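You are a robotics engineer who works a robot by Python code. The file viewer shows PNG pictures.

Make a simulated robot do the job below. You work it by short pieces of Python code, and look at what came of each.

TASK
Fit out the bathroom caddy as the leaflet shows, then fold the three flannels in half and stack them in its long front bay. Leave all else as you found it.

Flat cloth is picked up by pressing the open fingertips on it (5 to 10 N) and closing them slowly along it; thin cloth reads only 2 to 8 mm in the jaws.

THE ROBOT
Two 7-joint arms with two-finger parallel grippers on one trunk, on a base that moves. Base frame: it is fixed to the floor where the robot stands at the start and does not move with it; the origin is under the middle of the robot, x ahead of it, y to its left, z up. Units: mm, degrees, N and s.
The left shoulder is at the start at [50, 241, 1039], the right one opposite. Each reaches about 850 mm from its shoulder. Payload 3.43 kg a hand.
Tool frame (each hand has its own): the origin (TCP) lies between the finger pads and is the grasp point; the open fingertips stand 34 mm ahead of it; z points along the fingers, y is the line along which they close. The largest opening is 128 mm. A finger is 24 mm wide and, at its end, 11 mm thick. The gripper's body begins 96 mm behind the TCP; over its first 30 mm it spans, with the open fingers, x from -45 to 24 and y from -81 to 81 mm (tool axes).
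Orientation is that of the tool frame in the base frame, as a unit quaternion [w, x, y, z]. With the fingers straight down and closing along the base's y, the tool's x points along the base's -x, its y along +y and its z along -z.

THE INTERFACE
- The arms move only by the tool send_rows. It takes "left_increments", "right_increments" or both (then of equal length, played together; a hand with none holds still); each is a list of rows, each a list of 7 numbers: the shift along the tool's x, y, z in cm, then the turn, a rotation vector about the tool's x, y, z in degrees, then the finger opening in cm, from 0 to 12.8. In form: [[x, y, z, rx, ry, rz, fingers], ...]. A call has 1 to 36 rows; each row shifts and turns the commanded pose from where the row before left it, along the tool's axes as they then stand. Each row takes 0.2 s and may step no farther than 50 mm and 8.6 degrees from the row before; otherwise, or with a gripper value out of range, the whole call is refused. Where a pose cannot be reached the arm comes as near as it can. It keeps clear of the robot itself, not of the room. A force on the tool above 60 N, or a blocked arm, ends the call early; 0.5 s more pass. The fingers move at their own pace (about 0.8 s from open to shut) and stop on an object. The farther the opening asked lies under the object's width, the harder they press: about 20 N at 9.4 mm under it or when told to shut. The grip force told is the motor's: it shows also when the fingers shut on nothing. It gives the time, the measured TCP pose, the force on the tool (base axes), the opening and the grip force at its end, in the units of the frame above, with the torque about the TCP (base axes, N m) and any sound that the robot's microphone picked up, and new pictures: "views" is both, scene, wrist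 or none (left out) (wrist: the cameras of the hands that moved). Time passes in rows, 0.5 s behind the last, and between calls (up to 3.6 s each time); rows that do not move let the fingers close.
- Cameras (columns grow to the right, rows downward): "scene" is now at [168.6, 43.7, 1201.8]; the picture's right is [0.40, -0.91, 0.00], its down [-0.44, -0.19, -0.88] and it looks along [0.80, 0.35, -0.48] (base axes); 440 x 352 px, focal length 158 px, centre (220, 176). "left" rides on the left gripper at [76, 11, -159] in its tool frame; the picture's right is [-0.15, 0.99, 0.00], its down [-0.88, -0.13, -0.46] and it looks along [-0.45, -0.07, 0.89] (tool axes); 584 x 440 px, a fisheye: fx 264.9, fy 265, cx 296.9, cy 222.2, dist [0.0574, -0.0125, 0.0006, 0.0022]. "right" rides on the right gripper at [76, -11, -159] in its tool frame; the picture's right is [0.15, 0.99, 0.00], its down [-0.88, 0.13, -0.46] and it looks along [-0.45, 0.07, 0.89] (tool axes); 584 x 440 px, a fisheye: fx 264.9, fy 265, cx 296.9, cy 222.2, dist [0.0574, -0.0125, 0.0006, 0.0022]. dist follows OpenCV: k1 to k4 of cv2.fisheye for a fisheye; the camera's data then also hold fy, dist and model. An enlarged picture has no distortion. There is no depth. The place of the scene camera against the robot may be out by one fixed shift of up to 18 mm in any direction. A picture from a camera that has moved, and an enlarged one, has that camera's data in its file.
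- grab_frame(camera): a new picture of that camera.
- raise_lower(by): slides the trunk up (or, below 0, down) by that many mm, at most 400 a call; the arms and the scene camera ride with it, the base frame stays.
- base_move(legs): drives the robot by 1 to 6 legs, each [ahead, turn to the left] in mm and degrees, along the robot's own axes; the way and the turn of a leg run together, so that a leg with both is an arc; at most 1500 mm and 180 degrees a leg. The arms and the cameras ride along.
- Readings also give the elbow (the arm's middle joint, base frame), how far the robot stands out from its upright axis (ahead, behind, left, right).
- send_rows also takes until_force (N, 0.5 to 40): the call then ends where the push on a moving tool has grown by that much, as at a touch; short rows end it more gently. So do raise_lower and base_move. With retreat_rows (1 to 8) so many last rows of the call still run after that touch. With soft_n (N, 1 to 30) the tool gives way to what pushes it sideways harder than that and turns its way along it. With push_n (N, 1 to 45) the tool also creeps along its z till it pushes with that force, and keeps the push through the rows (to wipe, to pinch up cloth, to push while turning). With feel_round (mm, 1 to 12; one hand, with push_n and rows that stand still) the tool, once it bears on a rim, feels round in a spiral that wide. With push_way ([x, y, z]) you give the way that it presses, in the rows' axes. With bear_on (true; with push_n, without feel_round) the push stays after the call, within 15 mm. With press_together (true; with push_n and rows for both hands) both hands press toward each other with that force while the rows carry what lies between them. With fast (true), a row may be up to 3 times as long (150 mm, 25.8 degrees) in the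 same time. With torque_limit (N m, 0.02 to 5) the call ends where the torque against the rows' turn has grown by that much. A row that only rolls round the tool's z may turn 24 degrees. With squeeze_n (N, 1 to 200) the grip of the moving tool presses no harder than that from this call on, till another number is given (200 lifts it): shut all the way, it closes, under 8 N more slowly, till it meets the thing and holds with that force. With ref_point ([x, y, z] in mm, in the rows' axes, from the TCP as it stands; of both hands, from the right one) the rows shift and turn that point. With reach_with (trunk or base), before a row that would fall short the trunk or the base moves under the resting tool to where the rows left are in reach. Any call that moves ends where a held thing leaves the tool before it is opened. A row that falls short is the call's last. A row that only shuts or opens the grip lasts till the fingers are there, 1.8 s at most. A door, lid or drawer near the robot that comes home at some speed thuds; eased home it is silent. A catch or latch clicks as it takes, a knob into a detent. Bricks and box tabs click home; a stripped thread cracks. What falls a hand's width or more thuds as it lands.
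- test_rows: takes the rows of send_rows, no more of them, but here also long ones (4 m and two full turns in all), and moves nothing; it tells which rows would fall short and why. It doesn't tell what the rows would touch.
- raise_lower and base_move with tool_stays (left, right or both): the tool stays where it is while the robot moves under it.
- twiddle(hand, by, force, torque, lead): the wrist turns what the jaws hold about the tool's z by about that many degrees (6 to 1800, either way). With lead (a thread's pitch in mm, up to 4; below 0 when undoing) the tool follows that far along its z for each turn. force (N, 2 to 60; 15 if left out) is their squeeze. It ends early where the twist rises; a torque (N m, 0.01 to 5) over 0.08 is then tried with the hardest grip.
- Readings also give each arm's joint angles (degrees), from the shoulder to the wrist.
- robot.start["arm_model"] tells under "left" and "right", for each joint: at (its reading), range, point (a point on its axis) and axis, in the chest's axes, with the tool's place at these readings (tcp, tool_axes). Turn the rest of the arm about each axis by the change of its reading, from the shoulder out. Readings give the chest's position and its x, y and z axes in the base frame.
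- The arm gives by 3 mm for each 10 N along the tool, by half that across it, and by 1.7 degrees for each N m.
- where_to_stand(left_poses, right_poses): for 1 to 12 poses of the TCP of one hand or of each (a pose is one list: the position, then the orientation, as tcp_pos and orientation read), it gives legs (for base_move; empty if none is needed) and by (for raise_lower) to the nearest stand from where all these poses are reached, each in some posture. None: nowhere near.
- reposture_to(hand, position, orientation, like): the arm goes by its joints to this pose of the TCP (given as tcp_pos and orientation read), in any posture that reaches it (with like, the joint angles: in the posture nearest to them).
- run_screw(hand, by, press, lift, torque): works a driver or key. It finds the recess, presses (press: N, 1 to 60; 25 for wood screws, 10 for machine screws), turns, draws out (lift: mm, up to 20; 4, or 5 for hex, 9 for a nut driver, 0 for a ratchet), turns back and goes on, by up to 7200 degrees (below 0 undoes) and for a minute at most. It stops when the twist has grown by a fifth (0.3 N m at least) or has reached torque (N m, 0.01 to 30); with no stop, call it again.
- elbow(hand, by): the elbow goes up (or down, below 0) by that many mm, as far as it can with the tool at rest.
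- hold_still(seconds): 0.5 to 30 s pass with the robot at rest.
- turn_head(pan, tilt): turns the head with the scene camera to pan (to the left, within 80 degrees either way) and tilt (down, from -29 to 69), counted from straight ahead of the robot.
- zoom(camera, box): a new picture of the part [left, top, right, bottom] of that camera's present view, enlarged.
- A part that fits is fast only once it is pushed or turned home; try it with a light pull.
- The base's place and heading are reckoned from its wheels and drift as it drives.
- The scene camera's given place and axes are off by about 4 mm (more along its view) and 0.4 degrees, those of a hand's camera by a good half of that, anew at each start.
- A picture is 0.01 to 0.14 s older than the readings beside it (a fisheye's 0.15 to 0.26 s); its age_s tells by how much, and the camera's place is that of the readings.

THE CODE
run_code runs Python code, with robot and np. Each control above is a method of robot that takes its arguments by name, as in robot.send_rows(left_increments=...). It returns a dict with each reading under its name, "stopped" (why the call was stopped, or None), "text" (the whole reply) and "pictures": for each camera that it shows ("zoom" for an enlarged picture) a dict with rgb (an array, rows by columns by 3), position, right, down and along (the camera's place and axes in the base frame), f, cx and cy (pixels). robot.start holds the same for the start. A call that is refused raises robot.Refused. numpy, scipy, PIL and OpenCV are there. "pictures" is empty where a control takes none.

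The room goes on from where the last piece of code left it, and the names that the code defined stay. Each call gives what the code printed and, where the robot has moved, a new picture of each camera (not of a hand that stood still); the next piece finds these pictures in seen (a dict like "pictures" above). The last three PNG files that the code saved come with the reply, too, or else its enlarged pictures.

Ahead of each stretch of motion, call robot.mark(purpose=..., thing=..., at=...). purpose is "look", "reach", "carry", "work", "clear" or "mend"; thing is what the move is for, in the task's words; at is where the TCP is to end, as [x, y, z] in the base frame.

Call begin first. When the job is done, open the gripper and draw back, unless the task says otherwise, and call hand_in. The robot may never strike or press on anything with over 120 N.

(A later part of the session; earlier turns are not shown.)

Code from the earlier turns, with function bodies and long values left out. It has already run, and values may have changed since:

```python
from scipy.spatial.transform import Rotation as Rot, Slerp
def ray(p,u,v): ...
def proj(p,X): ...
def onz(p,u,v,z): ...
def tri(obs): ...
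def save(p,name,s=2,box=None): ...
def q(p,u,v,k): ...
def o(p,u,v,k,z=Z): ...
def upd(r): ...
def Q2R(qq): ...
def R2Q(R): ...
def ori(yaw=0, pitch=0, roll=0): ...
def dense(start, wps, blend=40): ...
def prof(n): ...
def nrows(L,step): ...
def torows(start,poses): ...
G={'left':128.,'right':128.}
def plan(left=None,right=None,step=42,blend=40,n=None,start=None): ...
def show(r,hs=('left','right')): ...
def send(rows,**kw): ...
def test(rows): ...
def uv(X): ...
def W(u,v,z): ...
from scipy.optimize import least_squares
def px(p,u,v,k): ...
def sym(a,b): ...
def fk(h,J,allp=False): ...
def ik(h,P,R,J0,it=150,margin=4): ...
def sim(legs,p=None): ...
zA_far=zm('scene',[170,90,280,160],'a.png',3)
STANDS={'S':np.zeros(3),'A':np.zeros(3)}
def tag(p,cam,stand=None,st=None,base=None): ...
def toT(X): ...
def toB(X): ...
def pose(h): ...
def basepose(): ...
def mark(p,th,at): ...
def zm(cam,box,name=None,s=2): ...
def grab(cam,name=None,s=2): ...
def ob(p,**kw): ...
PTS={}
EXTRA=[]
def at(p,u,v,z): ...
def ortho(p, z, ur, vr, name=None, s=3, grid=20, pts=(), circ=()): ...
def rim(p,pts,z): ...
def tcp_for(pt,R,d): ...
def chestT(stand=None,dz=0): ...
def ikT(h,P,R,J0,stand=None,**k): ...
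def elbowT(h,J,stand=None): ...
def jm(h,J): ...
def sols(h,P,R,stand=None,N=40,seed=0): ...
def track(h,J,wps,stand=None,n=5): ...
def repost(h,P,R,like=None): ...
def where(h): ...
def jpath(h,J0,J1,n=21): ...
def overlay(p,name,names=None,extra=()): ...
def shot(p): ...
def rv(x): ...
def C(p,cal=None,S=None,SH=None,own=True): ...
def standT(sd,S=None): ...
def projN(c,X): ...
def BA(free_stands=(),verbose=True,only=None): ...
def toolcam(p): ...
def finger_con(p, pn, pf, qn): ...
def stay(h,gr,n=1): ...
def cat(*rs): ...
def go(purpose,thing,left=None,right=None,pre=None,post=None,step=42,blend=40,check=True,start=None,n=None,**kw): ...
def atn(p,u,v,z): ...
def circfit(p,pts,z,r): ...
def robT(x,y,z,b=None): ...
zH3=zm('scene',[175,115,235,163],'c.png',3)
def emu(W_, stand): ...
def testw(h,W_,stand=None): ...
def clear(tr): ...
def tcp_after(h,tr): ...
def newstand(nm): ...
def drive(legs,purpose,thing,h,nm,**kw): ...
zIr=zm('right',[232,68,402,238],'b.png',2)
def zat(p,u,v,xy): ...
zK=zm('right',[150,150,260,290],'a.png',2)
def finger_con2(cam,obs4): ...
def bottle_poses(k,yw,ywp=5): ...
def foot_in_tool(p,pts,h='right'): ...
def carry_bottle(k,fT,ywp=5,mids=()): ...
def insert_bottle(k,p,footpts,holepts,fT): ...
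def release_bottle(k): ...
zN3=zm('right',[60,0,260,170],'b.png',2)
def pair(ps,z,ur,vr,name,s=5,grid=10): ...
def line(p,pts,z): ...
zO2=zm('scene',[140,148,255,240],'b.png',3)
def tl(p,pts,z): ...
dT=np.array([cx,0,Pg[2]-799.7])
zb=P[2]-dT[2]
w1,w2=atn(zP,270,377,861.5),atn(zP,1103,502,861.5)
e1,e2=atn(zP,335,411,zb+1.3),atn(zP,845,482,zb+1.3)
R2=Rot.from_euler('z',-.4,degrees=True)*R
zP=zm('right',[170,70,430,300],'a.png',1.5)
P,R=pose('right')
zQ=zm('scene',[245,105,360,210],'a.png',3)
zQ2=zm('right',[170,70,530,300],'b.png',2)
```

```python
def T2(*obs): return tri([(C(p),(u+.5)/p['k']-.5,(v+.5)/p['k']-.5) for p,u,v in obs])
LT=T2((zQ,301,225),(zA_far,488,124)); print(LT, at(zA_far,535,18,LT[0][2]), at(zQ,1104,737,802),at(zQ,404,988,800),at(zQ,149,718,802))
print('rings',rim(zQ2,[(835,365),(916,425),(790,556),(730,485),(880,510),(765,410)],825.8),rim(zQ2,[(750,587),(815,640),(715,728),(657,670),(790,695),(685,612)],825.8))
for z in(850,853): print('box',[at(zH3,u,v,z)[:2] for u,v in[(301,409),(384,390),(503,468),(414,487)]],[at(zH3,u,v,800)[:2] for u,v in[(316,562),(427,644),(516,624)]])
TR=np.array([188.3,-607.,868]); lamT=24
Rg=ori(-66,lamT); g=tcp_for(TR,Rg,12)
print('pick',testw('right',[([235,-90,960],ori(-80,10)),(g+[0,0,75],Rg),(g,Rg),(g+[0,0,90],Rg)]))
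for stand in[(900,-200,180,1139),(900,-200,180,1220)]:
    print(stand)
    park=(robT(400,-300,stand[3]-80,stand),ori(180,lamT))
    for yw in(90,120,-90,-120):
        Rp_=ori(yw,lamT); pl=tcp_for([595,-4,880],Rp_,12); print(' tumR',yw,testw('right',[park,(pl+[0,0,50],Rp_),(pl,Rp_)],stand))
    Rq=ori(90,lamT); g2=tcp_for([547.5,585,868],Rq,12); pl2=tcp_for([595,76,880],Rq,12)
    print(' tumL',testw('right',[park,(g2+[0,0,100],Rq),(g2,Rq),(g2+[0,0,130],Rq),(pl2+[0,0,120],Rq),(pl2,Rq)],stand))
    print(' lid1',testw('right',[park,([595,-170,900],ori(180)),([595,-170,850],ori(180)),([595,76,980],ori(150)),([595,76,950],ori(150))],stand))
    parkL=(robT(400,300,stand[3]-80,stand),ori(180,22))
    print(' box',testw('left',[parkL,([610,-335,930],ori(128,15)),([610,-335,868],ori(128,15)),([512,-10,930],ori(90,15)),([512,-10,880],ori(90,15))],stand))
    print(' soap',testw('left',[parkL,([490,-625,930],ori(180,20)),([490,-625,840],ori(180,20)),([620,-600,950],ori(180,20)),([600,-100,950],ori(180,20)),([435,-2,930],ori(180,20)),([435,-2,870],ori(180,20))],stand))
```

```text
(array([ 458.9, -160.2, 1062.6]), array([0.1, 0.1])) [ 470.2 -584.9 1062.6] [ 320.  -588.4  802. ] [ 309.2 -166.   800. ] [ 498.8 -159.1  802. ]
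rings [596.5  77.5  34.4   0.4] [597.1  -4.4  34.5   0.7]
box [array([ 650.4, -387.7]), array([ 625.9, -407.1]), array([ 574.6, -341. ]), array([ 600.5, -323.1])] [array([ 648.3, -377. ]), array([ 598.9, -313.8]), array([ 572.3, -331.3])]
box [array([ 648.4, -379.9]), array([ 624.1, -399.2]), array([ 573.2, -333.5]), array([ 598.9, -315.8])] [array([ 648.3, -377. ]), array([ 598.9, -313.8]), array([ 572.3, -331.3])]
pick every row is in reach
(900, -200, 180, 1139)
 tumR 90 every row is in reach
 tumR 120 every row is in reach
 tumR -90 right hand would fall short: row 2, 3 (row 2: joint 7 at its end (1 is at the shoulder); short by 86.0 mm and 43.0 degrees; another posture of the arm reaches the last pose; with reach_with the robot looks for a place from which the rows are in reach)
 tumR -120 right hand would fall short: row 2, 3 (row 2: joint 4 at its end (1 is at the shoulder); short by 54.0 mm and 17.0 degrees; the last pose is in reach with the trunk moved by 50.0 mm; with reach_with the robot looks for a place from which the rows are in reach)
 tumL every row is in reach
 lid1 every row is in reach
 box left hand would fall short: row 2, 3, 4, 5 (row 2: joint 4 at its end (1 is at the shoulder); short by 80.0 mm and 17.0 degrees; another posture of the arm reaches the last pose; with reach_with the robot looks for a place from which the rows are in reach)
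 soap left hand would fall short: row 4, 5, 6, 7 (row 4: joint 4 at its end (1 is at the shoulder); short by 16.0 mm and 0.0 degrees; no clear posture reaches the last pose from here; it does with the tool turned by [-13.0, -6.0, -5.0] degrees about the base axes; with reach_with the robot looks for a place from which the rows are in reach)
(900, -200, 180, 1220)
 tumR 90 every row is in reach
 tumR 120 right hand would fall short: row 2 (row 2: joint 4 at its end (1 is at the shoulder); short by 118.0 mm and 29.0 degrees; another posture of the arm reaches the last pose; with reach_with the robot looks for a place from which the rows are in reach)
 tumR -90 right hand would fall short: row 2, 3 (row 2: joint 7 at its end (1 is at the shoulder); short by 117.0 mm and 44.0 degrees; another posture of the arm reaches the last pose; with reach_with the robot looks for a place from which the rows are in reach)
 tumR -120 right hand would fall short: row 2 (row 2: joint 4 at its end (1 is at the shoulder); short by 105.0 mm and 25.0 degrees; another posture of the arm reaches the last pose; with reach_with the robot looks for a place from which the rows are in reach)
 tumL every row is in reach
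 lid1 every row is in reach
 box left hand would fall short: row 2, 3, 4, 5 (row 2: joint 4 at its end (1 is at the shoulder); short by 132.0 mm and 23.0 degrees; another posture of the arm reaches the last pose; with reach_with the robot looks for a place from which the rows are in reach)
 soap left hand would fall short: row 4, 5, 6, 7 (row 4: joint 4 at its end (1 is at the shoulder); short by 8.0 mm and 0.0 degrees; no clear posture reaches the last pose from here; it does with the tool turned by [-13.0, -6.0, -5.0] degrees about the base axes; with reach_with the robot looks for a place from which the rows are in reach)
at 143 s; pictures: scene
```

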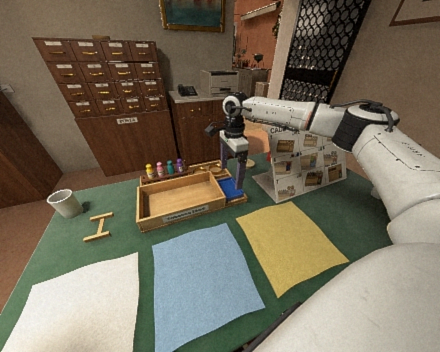

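```python
sc=grab('scene'); sc['k']=1
print('cabinets',at(sc,102,176,0),at(sc,175,165,0),at(sc,186,168,0),at(sc,238,161,0),at(sc,0,222,0),at(sc,62,185,0))
for stand in[(950,-120,180,1139)]:
    print(stand)
    park=(robT(350,-280,stand[3]-80,stand),ori(160,lamT))
    for yw in(90,120):
        Rp_=ori(yw,lamT); pl=tcp_for([595,-4,880],Rp_,12); print(' tumR',yw,testw('right',[park,(pl+[0,0,50],Rp_),(pl,Rp_)],stand))
    Rq=ori(90,lamT); g2=tcp_for([547.5,585,868],Rq,12); pl2=tcp_for([595,76,880],Rq,12)
    print(' tumL',testw('right',[park,(g2+[0,0,100],Rq),(g2,Rq),(g2+[0,0,130],Rq),(pl2+[0,0,120],Rq),(pl2,Rq)],stand))
    print(' lid1',testw('right',[park,([595,-170,900],ori(180)),([595,-170,850],ori(180)),([595,76,980],ori(150)),([595,76,950],ori(150))],stand))
    parkL=(robT(400,300,stand[3]-80,stand),ori(180,22))
    print(' box',testw('left',[parkL,([610,-355,930],ori(128,10)),([610,-355,868],ori(128,10)),([512,-10,930],ori(90,10)),([512,-10,880],ori(90,10))],stand))
    print(' soap',testw('left',[parkL,([490,-625,930],ori(180,20)),([490,-625,840],ori(180,20)),([580,-600,950],ori(180,20)),([560,-100,950],ori(180,20)),([435,-2,930],ori(180,20)),([435,-2,870],ori(180,20))],stand))
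    print(' lid2',testw('left',[parkL,([597,-487,900],ori(180)),([597,-487,850],ori(180)),([595,-4,980],ori(150)),([595,-4,950],ori(150))],stand))
```

```text
cabinets [2056.7 1035.6    0. ] [1982.3  110.1    0. ] [1851.9  -21.9    0. ] [1758.4 -790.9    0. ] [1590.2 1797.9    0. ] [2024.4 1450.6    0. ]
(950, -120, 180, 1139)
 tumR 90 every row is in reach
 tumR 120 every row is in reach
 tumL every row is in reach
 lid1 every row is in reach
 box left hand would fall short: row 4, 5 (row 4: joint 7 at its end (1 is at the shoulder); short by 125.0 mm and 13.0 degrees; another posture of the arm reaches the last pose; with reach_with the robot looks for a place from which the rows are in reach)
 soap every row is in reach
 lid2 every row is in reach
at 143 s; pictures: scene
```

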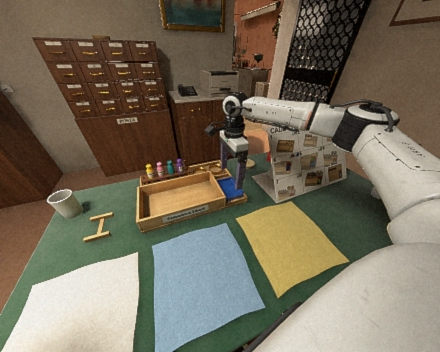

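```python
TR=np.array([188.3,-606.7,879.]); Rg=ori(-66,lamT); g=tcp_for(TR,Rg,14)
go('reach','tumbler',right=[([235,-75,965],ori(-82,8),110),(g+[0,0,80],Rg,100),(g,Rg,96)],post=stay('right',54,2),step=44,blend=50)
zS=zm('right',[190,80,410,300],'a.png',2)
```

```text
stopped: None t 148.2 base [269.6, 202.8, 26.9] chest [268.5, 205.9, 1139.5]
right tcp [844.1, -501.0, 889.9] q [0.188, 0.414, 0.886, -0.088] F [-0.6, -0.3, 0.1] Tq [0.09, -0.39, 0.08] w 63.2 18.2 J [103.9, 102.3, -105.4, 49.5, -101.8, 65.2, -152.8] el [521.0, -281.0, 1123.0]
  * left_mean force [1.64, 1.49, -0.73]
  * right_mean force [-0.54, -0.45, 0.36]
  * right joints allow a turn about the tool's z of [320.0, -20.0]
right T [ 184.6 -600.5  889.9] yaw -66.4 pitch 24.0 ytilt -0.0 F [-0.7 -0.1  0.1]
at 148 s; pictures: scene, right, a.png
```

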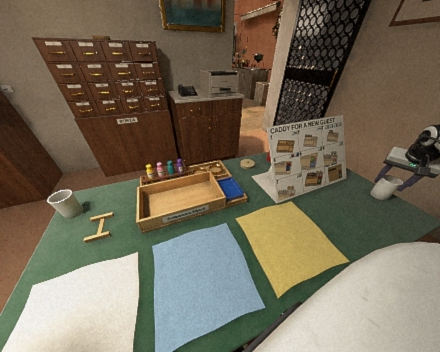

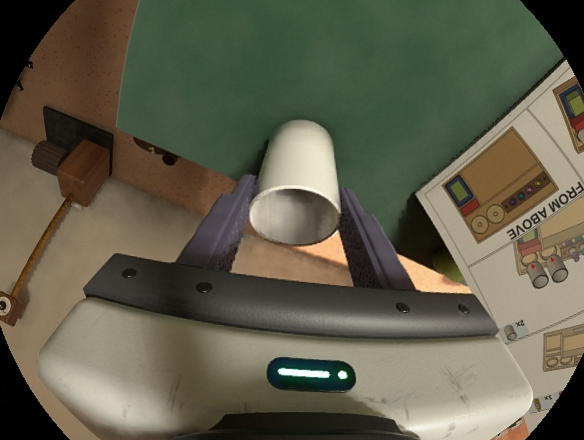

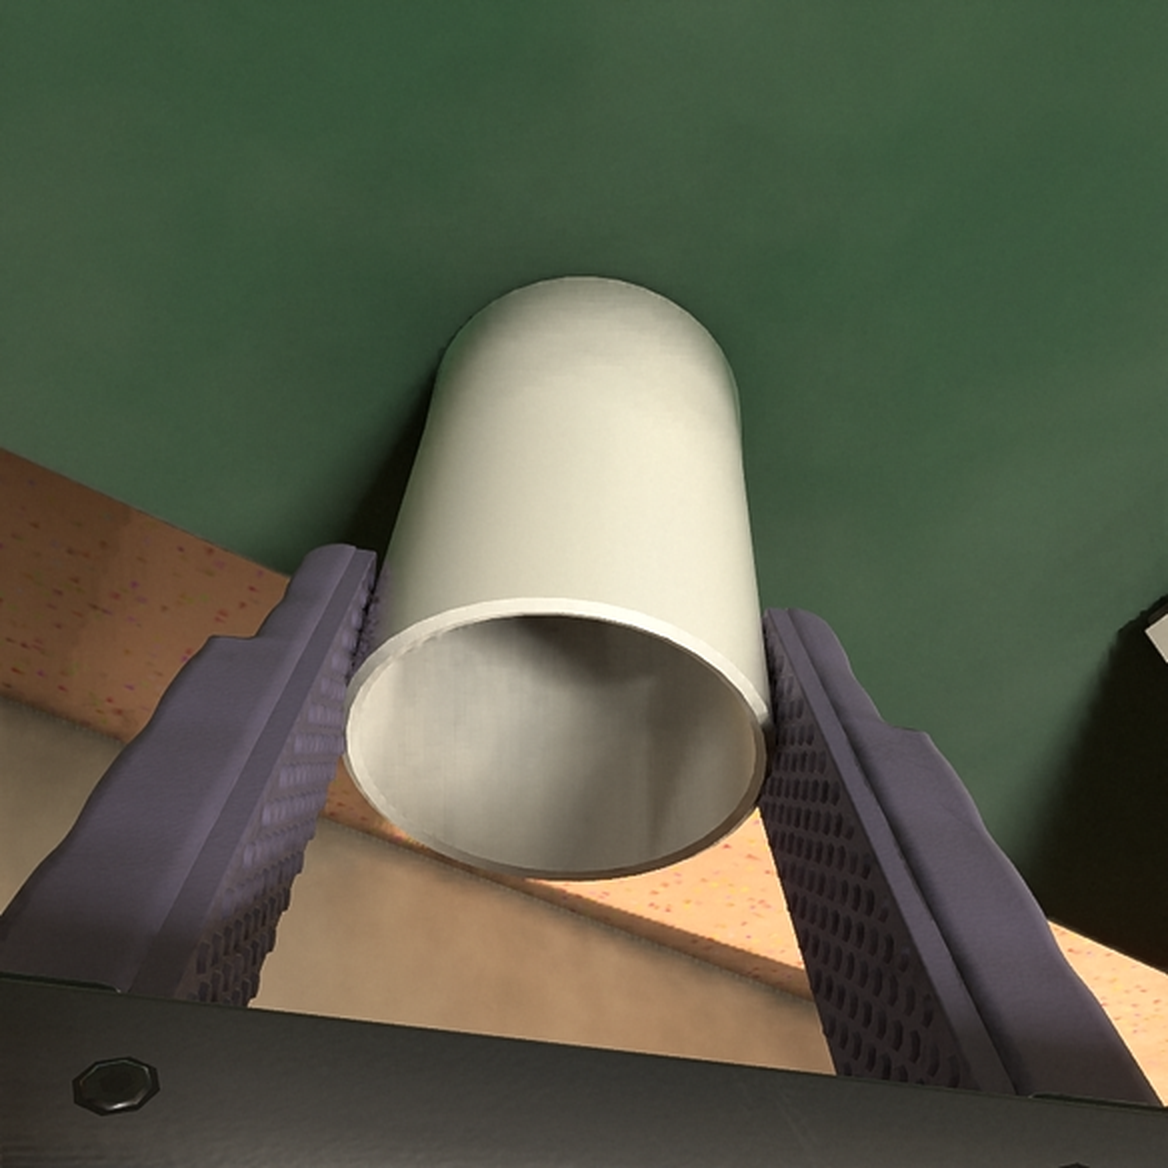

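```python
Pg,Rgm=pose('right')
cb=circfit(zS,[(583,276),(500,298),(670,302),(447,352),(728,368)],802,29.5); ct=rim(zS,[(550,597),(345,735),(580,881),(769,760),(420,620),(700,645)],887.5); print(cb,ct)
tT=Rgm.inv().apply(np.r_[cb[0],799.7]-Pg); print(tT)
b=basepose(); cp=robT(340,-290,1050)
go('carry','tumbler',right=[(Pg+[-5,15,100],Rgm,52),(cp,ori(b[2]-40,lamT),52)],step=40,blend=60)
legs=[[-270,79.5],[625,0],[550,-90],[665,0],[550,-90],[690,0]]
tr=sim(legs); print(tr[49::50],[round(clear(tr[i:i+50]).min()) for i in range(0,300,50)])
```

```text
(array([ 188.6, -607.3]), np.float64(0.2215815162717547)) [ 188.5 -607.9   32.4    0.5]
[29.5  1.  85.6]
stopped: None t 152.7 base [269.6, 202.8, 26.9] chest [268.5, 205.8, 1138.9]
right tcp [701.2, 96.5, 1051.3] q [0.205, 0.111, 0.972, -0.022] F [-2.0, -0.8, -2.7] Tq [0.18, -0.35, -0.2] w 63.2 18.2 J [110.3, 65.1, -78.4, 139.4, -83.7, 112.2, -68.5] el [668.0, -168.0, 1194.0]
  * right joints allow a turn about the tool's z of [240.0, -100.0]
right T [ 215.5   13.1 1051.3] yaw -29.3 pitch 23.8 ytilt 0.2 F [-2.1 -0.2 -2.7]
[[-327.7   45.    90.1]
 [-328.3  670.    90.1]
 [  21.5 1020.5    0.1]
 [ 686.5 1021.2    0.1]
 [1037.   671.5  -89.9]
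 [1037.7  -18.5  -89.9]] [194, 348, 349, 367, 357, 357]
at 153 s; pictures: scene, right
```

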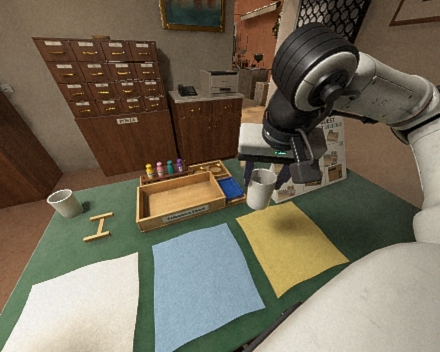

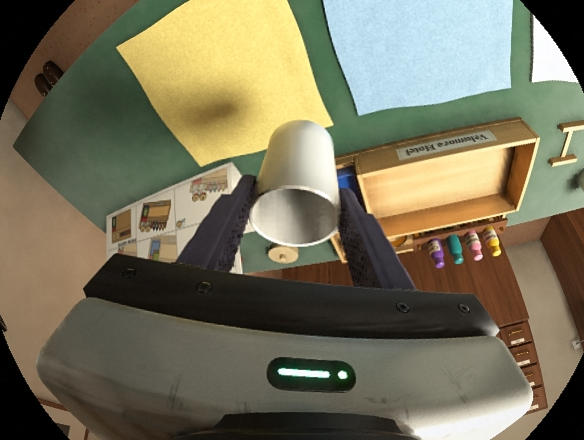

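```python
mark('carry','tumbler',tcp_after('right',tr))
r=upd(robot.turn_head(pan=-8,tilt=46))
r=drive(legs,'carry','tumbler','right','R0'); print(r['text'][-60:]); where('right')
```

```text
stopped: None t 175.4 base [1600.3, 314.8, -69.2] chest [1597.7, 315.1, 1138.9]
  * cut short leg 1, 3, 5
[1139.7  -30.4  -85.5]
4, 1.0]]
head pan, tilt: [-7.9, 45.9]
cut short: leg 1, 3, 5
right T [ 872.9 -388.3 1051.4] yaw -125.2 pitch 23.8 ytilt 0.1 F [ 1.1  0.9 -2.1]
at 175 s; pictures: scene, right, left
```

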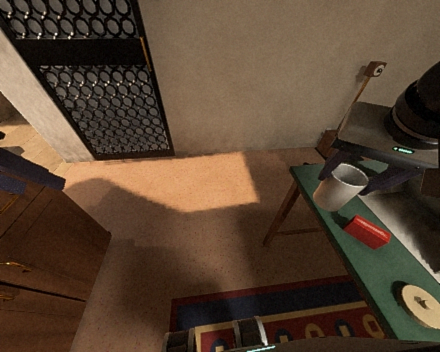

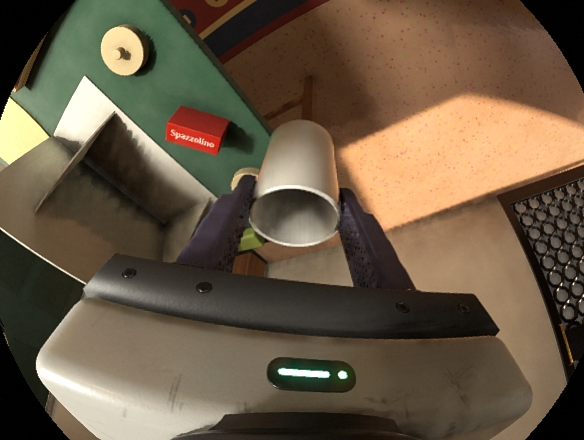

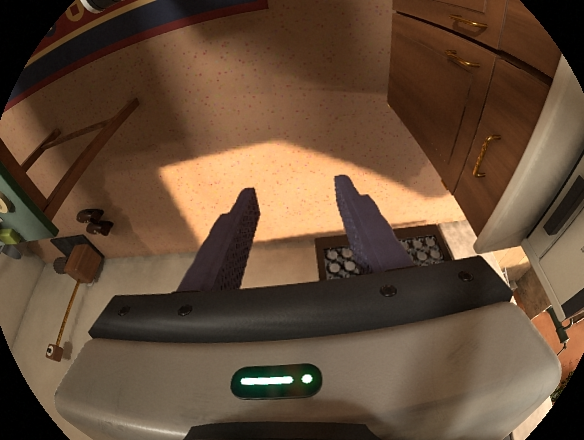

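```python
zT=zm('right',[90,15,245,165],'a.png',2); zT2=zm('scene',[280,155,440,335],'b.png',3)
print(T2((zH3,351,738),(zK,392,157)),T2((zH3,351,738),(zO2,1235,146)))
```

```text
(array([ 597.5, -191. ,  826.3]), array([0.2, 0.2])) (array([ 596.8, -188. ,  828.2]), array([0.6, 0.6]))
at 175 s; pictures: a.png, b.png
```

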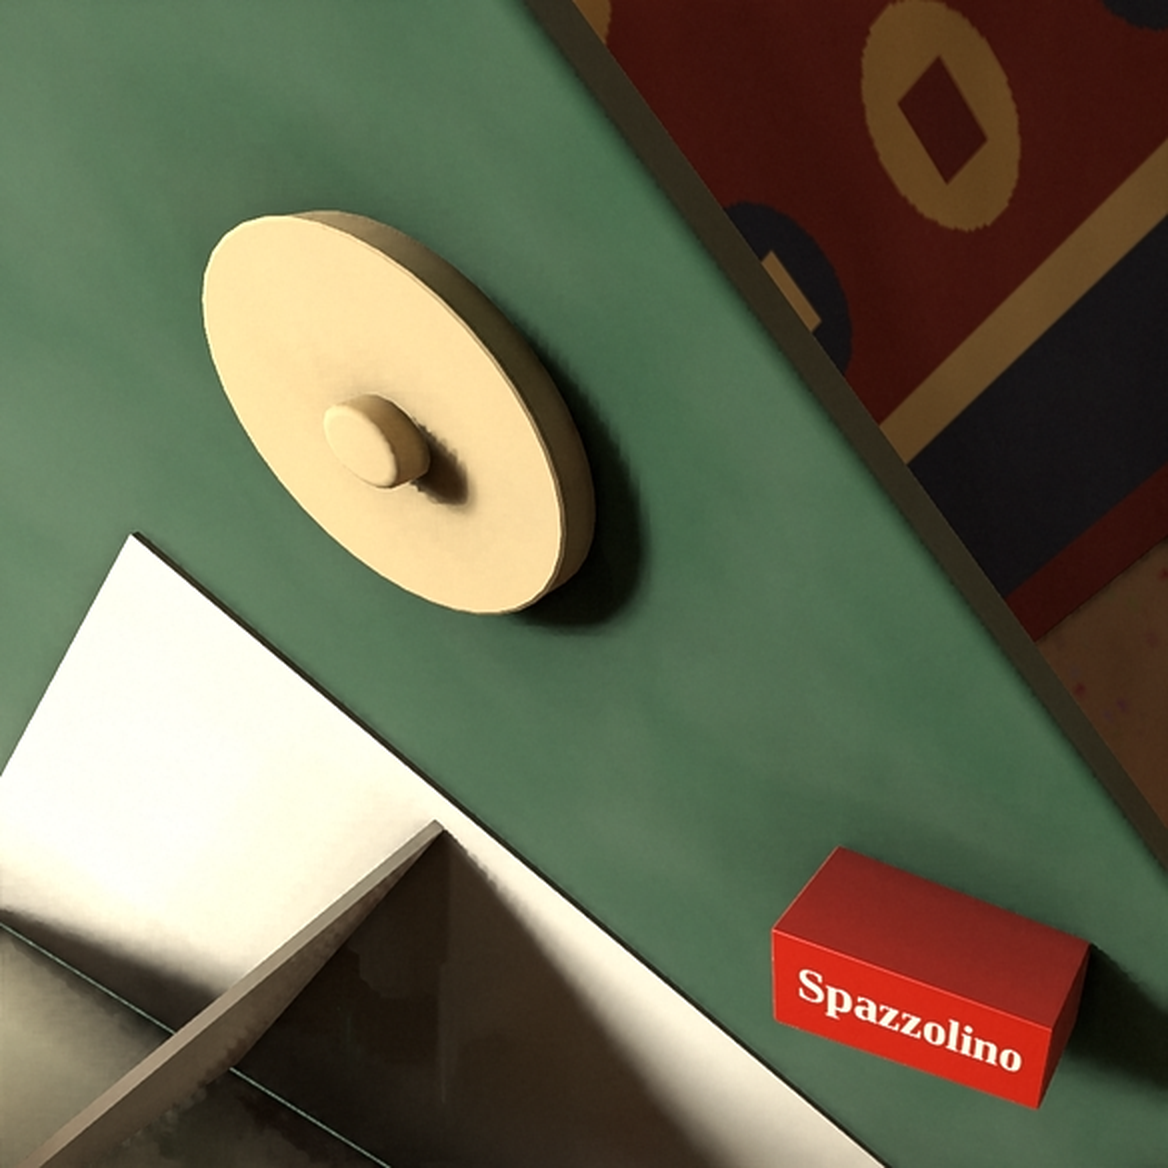

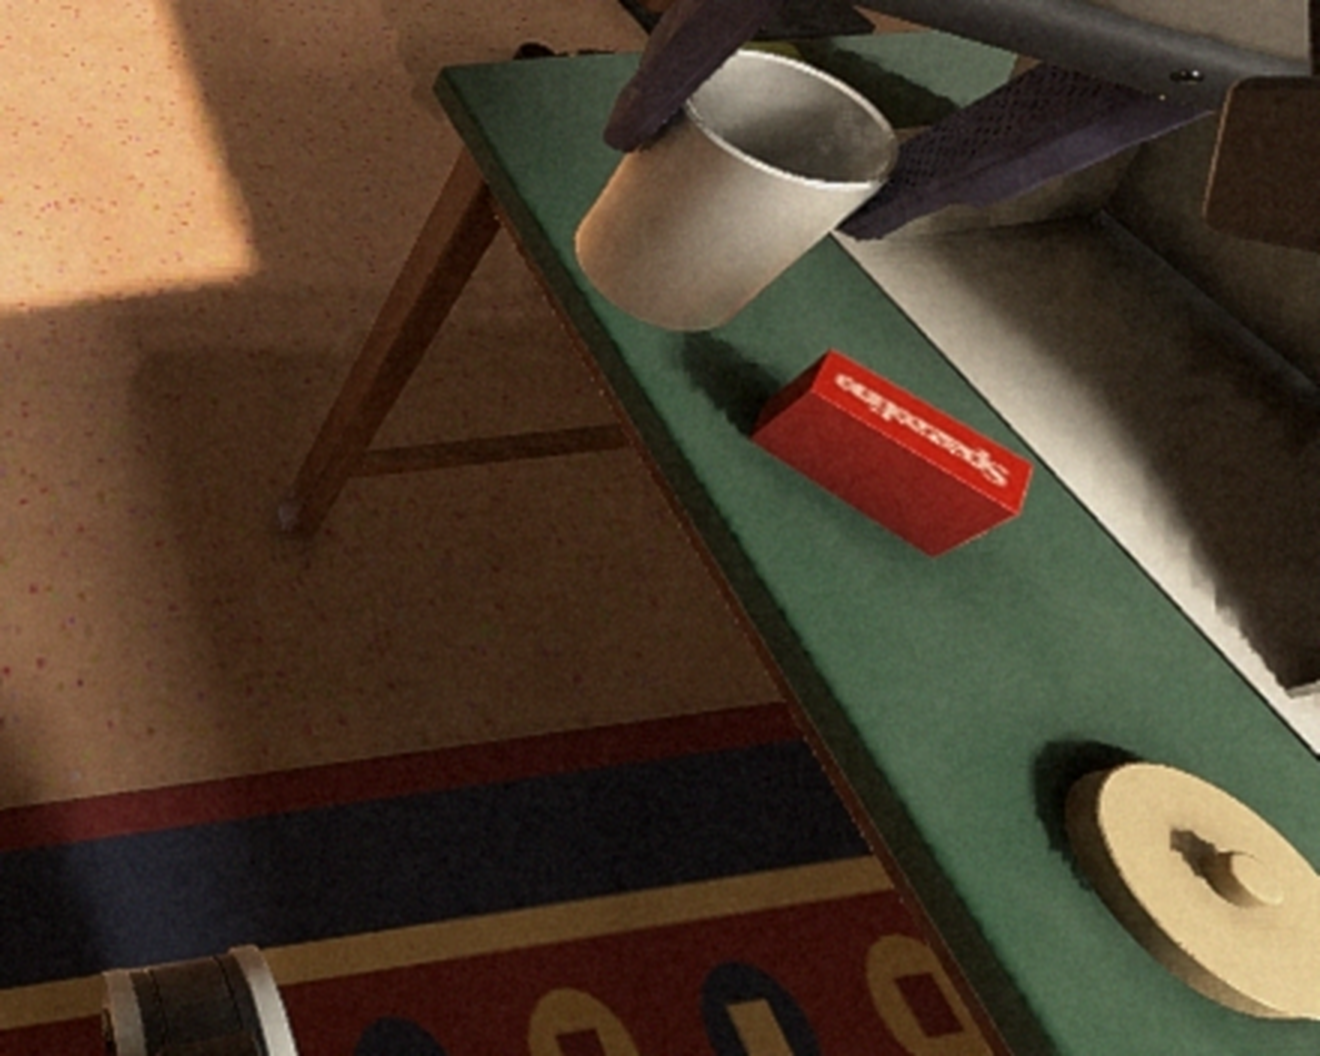

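```python
# box top corners: b1 rear-left(+v), b2 front-left, b3 front-right, b4 rear-right ; b1b, b4b at the table
ob(zH3,knob1=(351,738),b1=(414,487),b2=(503,468),b3=(384,390),b4=(301,409),b1b=(427,644),b4b=(316,562),lfoot=(677,876),tRR=(379,272))
ob(zK,knob1=(392,157)); ob(zO2,knob1=(1235,146)); ob(zQ,lfoot=(149,718)); ob(zN3,lfoot=(192,293),knob1=(372,746))
ob(zT,knob1=(359,443),b1=(772,931),b2=(776,1020),b3=(1038,1109),b4=(1051,1029),b1b=(839,848),b4b=(1090,946),lfoot=(131,537))
ob(zT2,knob1=(1256,878),b1=(1020,513),b2=(1033,463),b3=(829,350),b4=(812,389),b1b=(934,557),b4b=(752,437),tRR=(446,68))
def coarse(sd,pairs):
    # pairs: (picture,u,v,known point)
    def f(x):
        STANDS[sd]=x; return np.concatenate([at(p,u,v,X[2])[:2]-np.array(X[:2]) for p,u,v,X in pairs])
    s_=least_squares(f,STANDS[sd].copy()); STANDS[sd]=s_.x; print('coarse',s_.x,np.abs(s_.fun).max())
coarse('R0',[(zT,359,443,[597,-190,827]),(zT,131,537,[498.8,-159.1,802]),(zT,1090,946,[648.3,-377,800]),(zT2,446,68,[679,-651,800])])
EXTRA.append(lambda P,c:[(P[k][2]-P['b1'][2])/.3 for k in('b2','b3','b4')]+[(P[k][2]-P['cFLb'][2])/.4 for k in('b1b','b4b','tRR')])
BA(['B','R0'],only=['knob1','b1','b2','b3','b4','b1b','b4b','lfoot','tRR','s1','s2']); print(basepose())
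```

```text
coarse [-127.8   59.7   -3.3] 17.97515472223222
cal {'scene': array([ 6.54,  0.54, -4.32,  0.23,  0.33, -0.48,  0.58,  5.18, -8.85]), 'left': array([-2.55,  0.73,  2.52,  0.23,  0.  , -0.15]), 'right': array([-0.85,  0.63, -0.23, -0.05, -0.  ,  0.11])} stands {'B': array([-59.41,  61.95,   0.12]), 'R0': array([-124.64,   48.75,   -3.54])}
shots [('lA', array([ 0.84,  0.01,  0.21,  0.01, -0.11,  0.  ])), ('lA', array([-0.71,  0.42,  0.14,  0.15,  0.27, -0.  ])), ('lB', array([-0.08, -0.  ,  0.02,  0.1 , -0.13, -0.17]))]
rms 0.67 bad []
b1 [ 599.5 -315.6  853.3]; b1b [ 600.2 -315.5  800.1]; b2 [ 573.9 -335.3  853.3]; b3 [ 624.8 -401.2  853.3]; b4 [ 649.7 -381.6  853.3]; b4b [ 649.1 -382.2  800.2]; knob1 [ 598.1 -190.   826.5]; lfoot [ 499.9 -159.7  801.8]; s1 [594.6 320.2 846.8]; s2 [595.  130.2 846.9]; tRR [ 685.1 -679.6  800. ]
[1074.2  -46.7  -89.2]
at 175 s; pictures: none, as the robot has not moved
```

```python
legs=[[115,-90.8],[50,0]]; print(sim(legs)[-1])
r=drive(legs,'carry','tumbler','right','R')
```

```text
[ 951.6 -120.3 -180. ]
stopped: None t 180.6 base [1508.9, 203.6, -157.4] chest [1509.2, 201.6, 1138.9]
[ 950.3 -119.9 -177.4]
at 181 s; pictures: scene, right, left
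```

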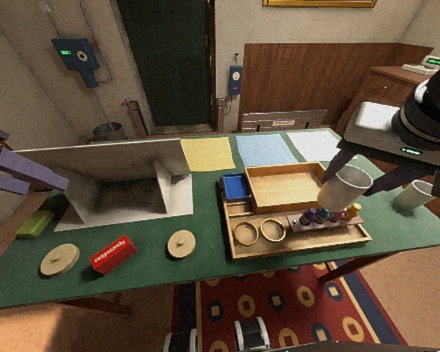

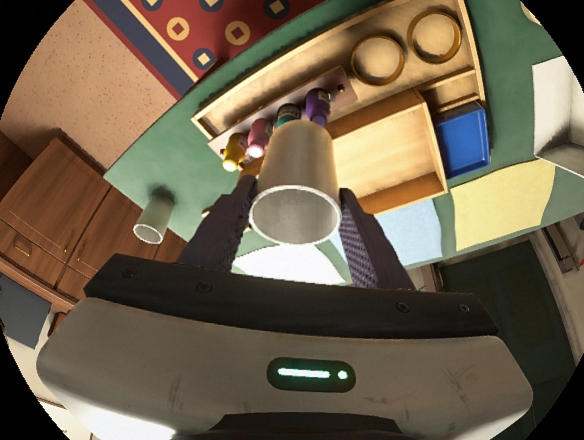

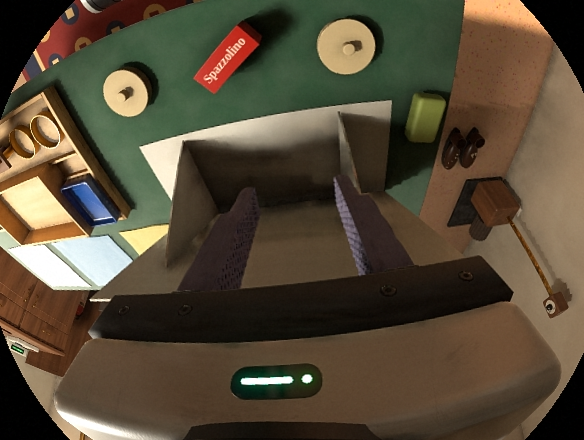

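```python
zU=zm('scene',[210,155,380,270],'a.png',3); zU2=zm('scene',[10,195,205,290],'b.png',3); zUl=zm('left',[90,5,290,165],'c.png',2)
```

```text
at 181 s; pictures: a.png, b.png, c.png
```

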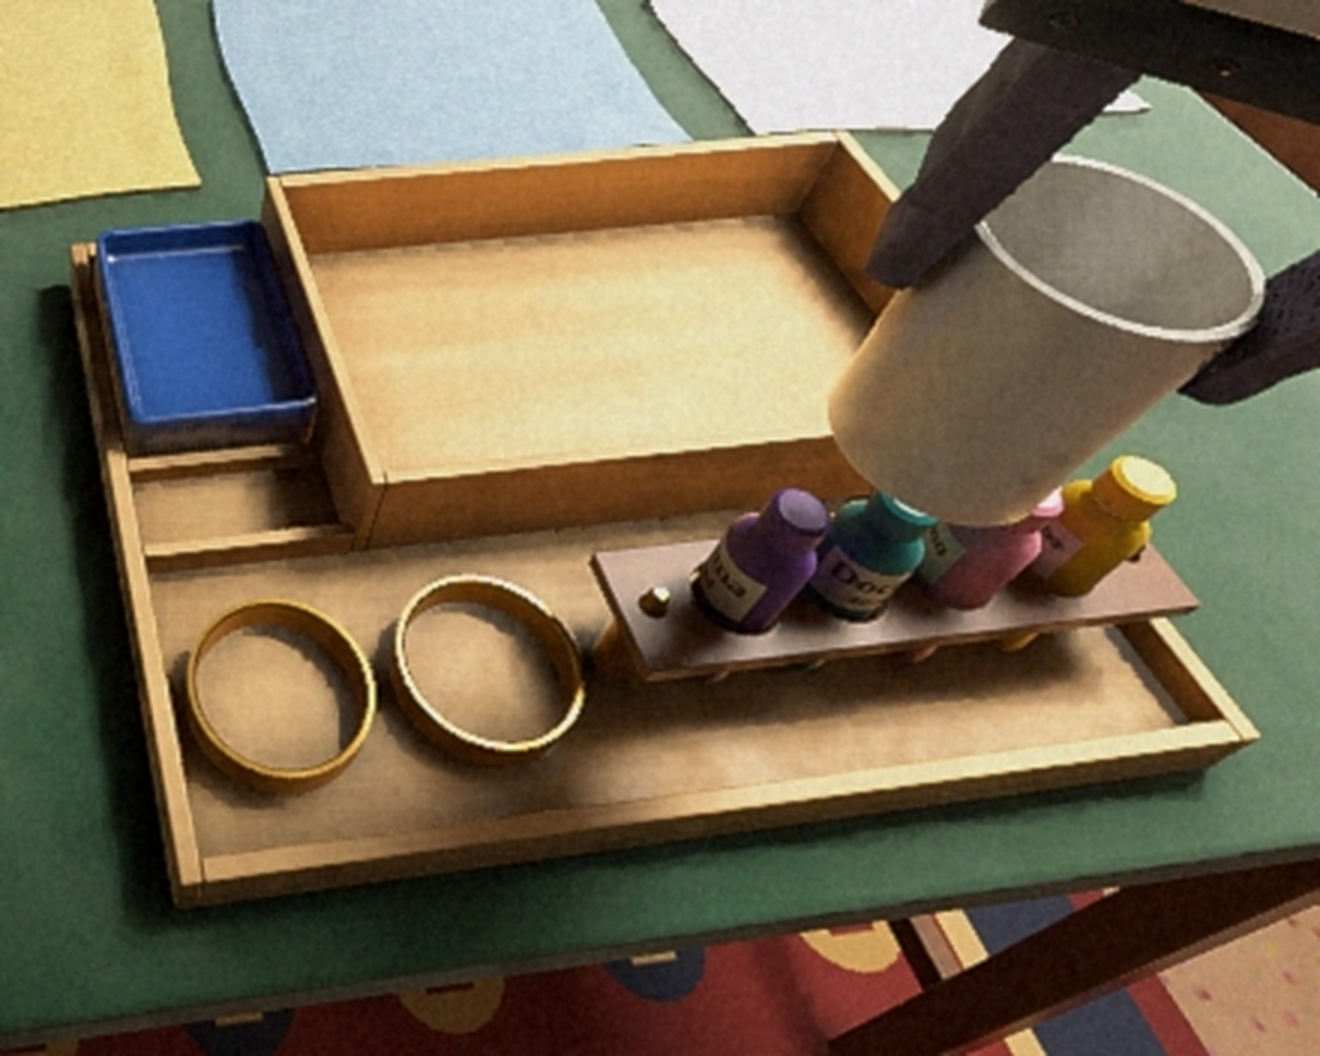

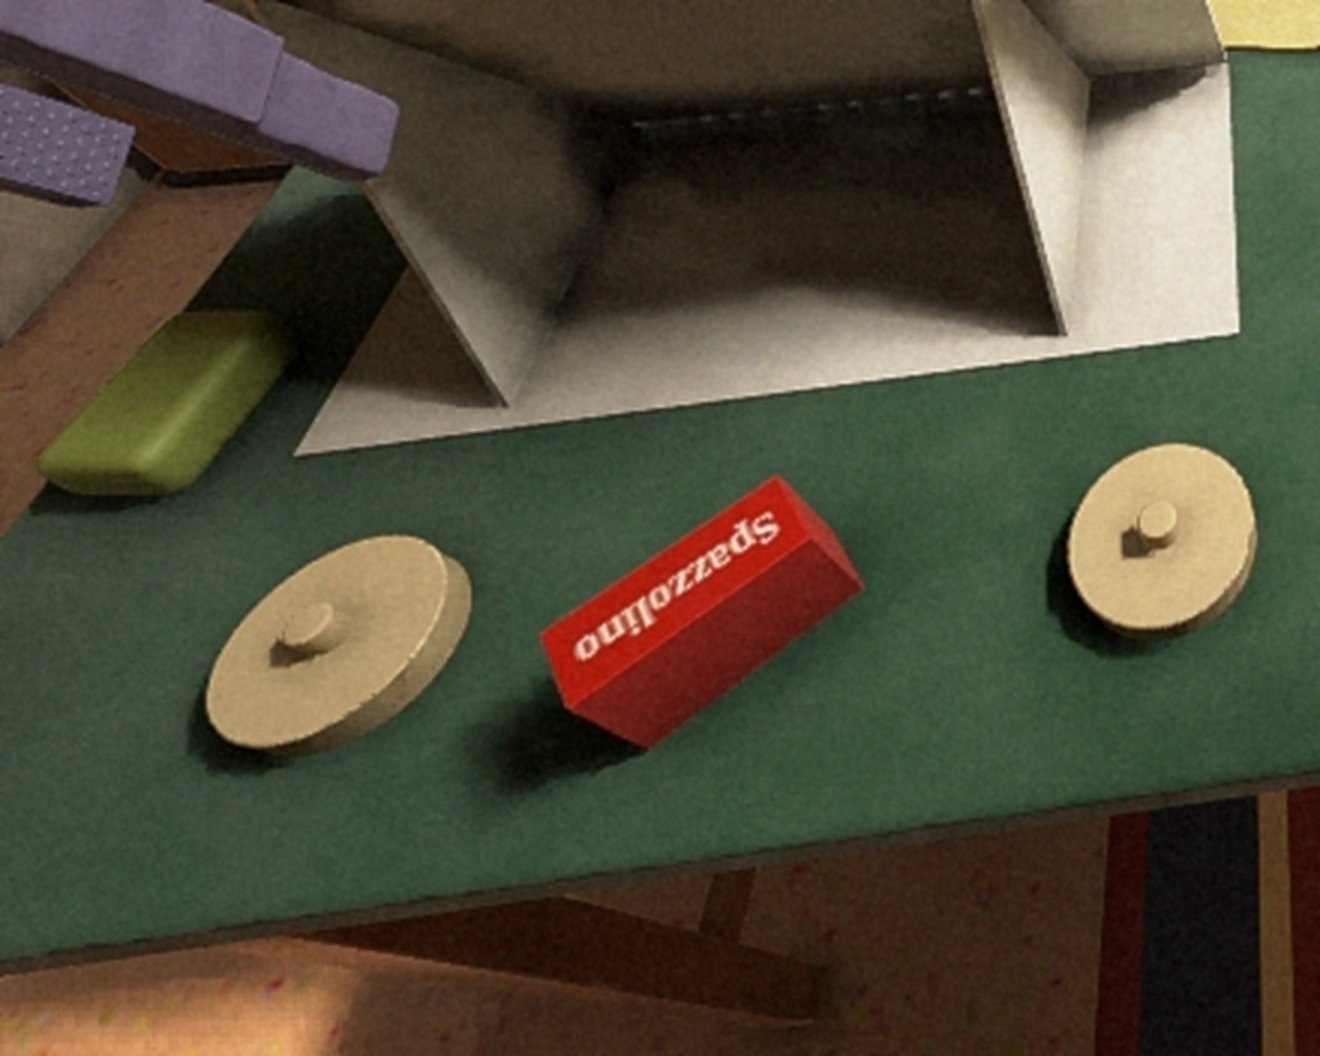

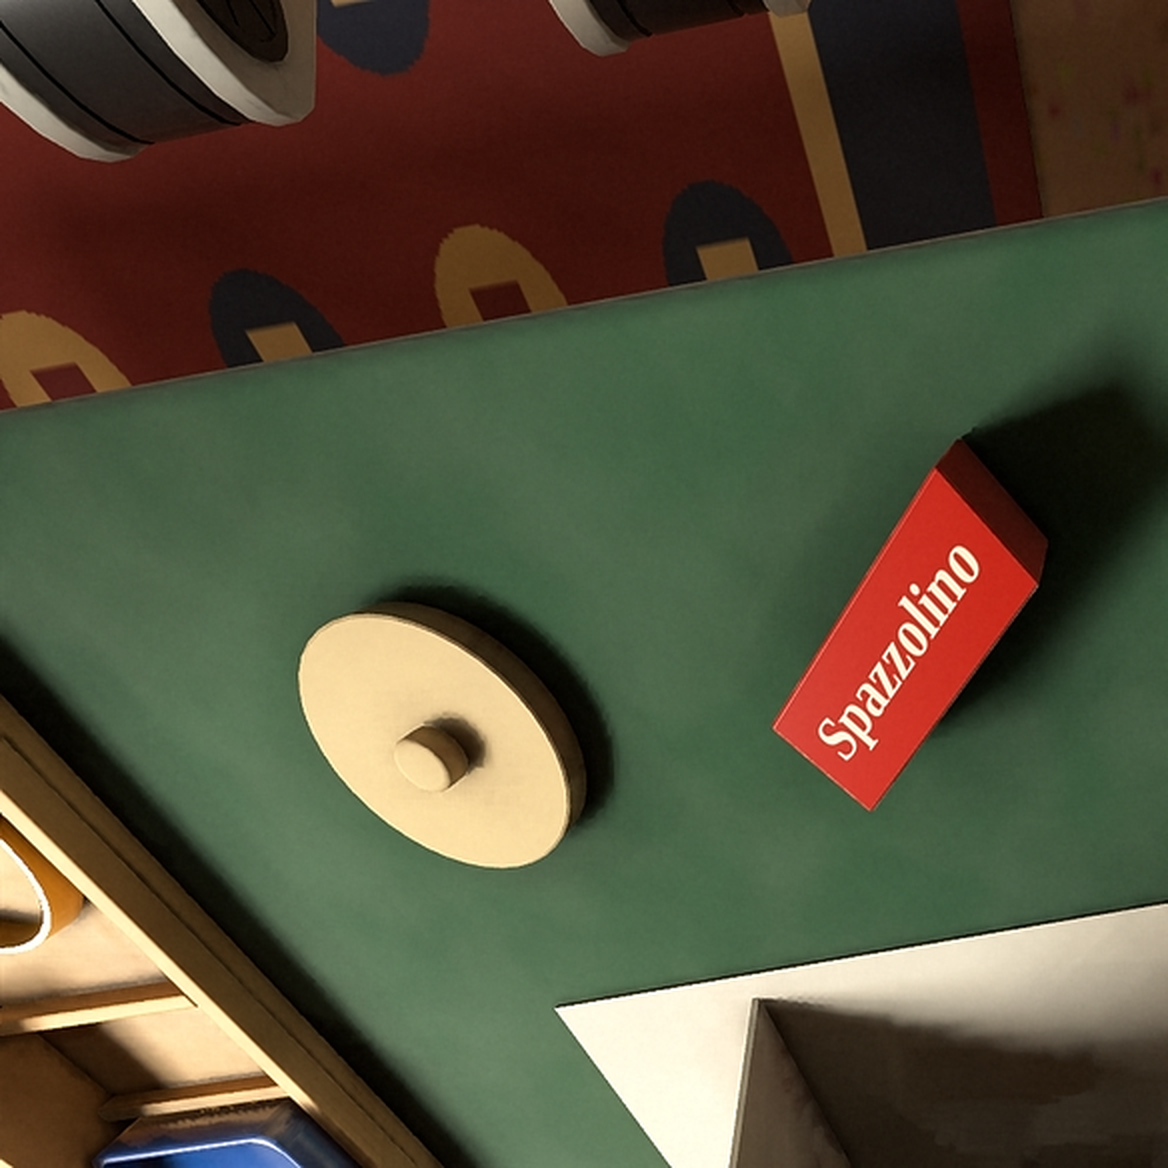

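```python
zUl2=zm('left',[305,5,465,155],'a.png',2); zUr=zm('right',[335,0,505,195],'b.png',2); zU3=zm('scene',[10,200,90,285],'c.png',3)
```

```text
at 181 s; pictures: a.png, b.png, c.png
```

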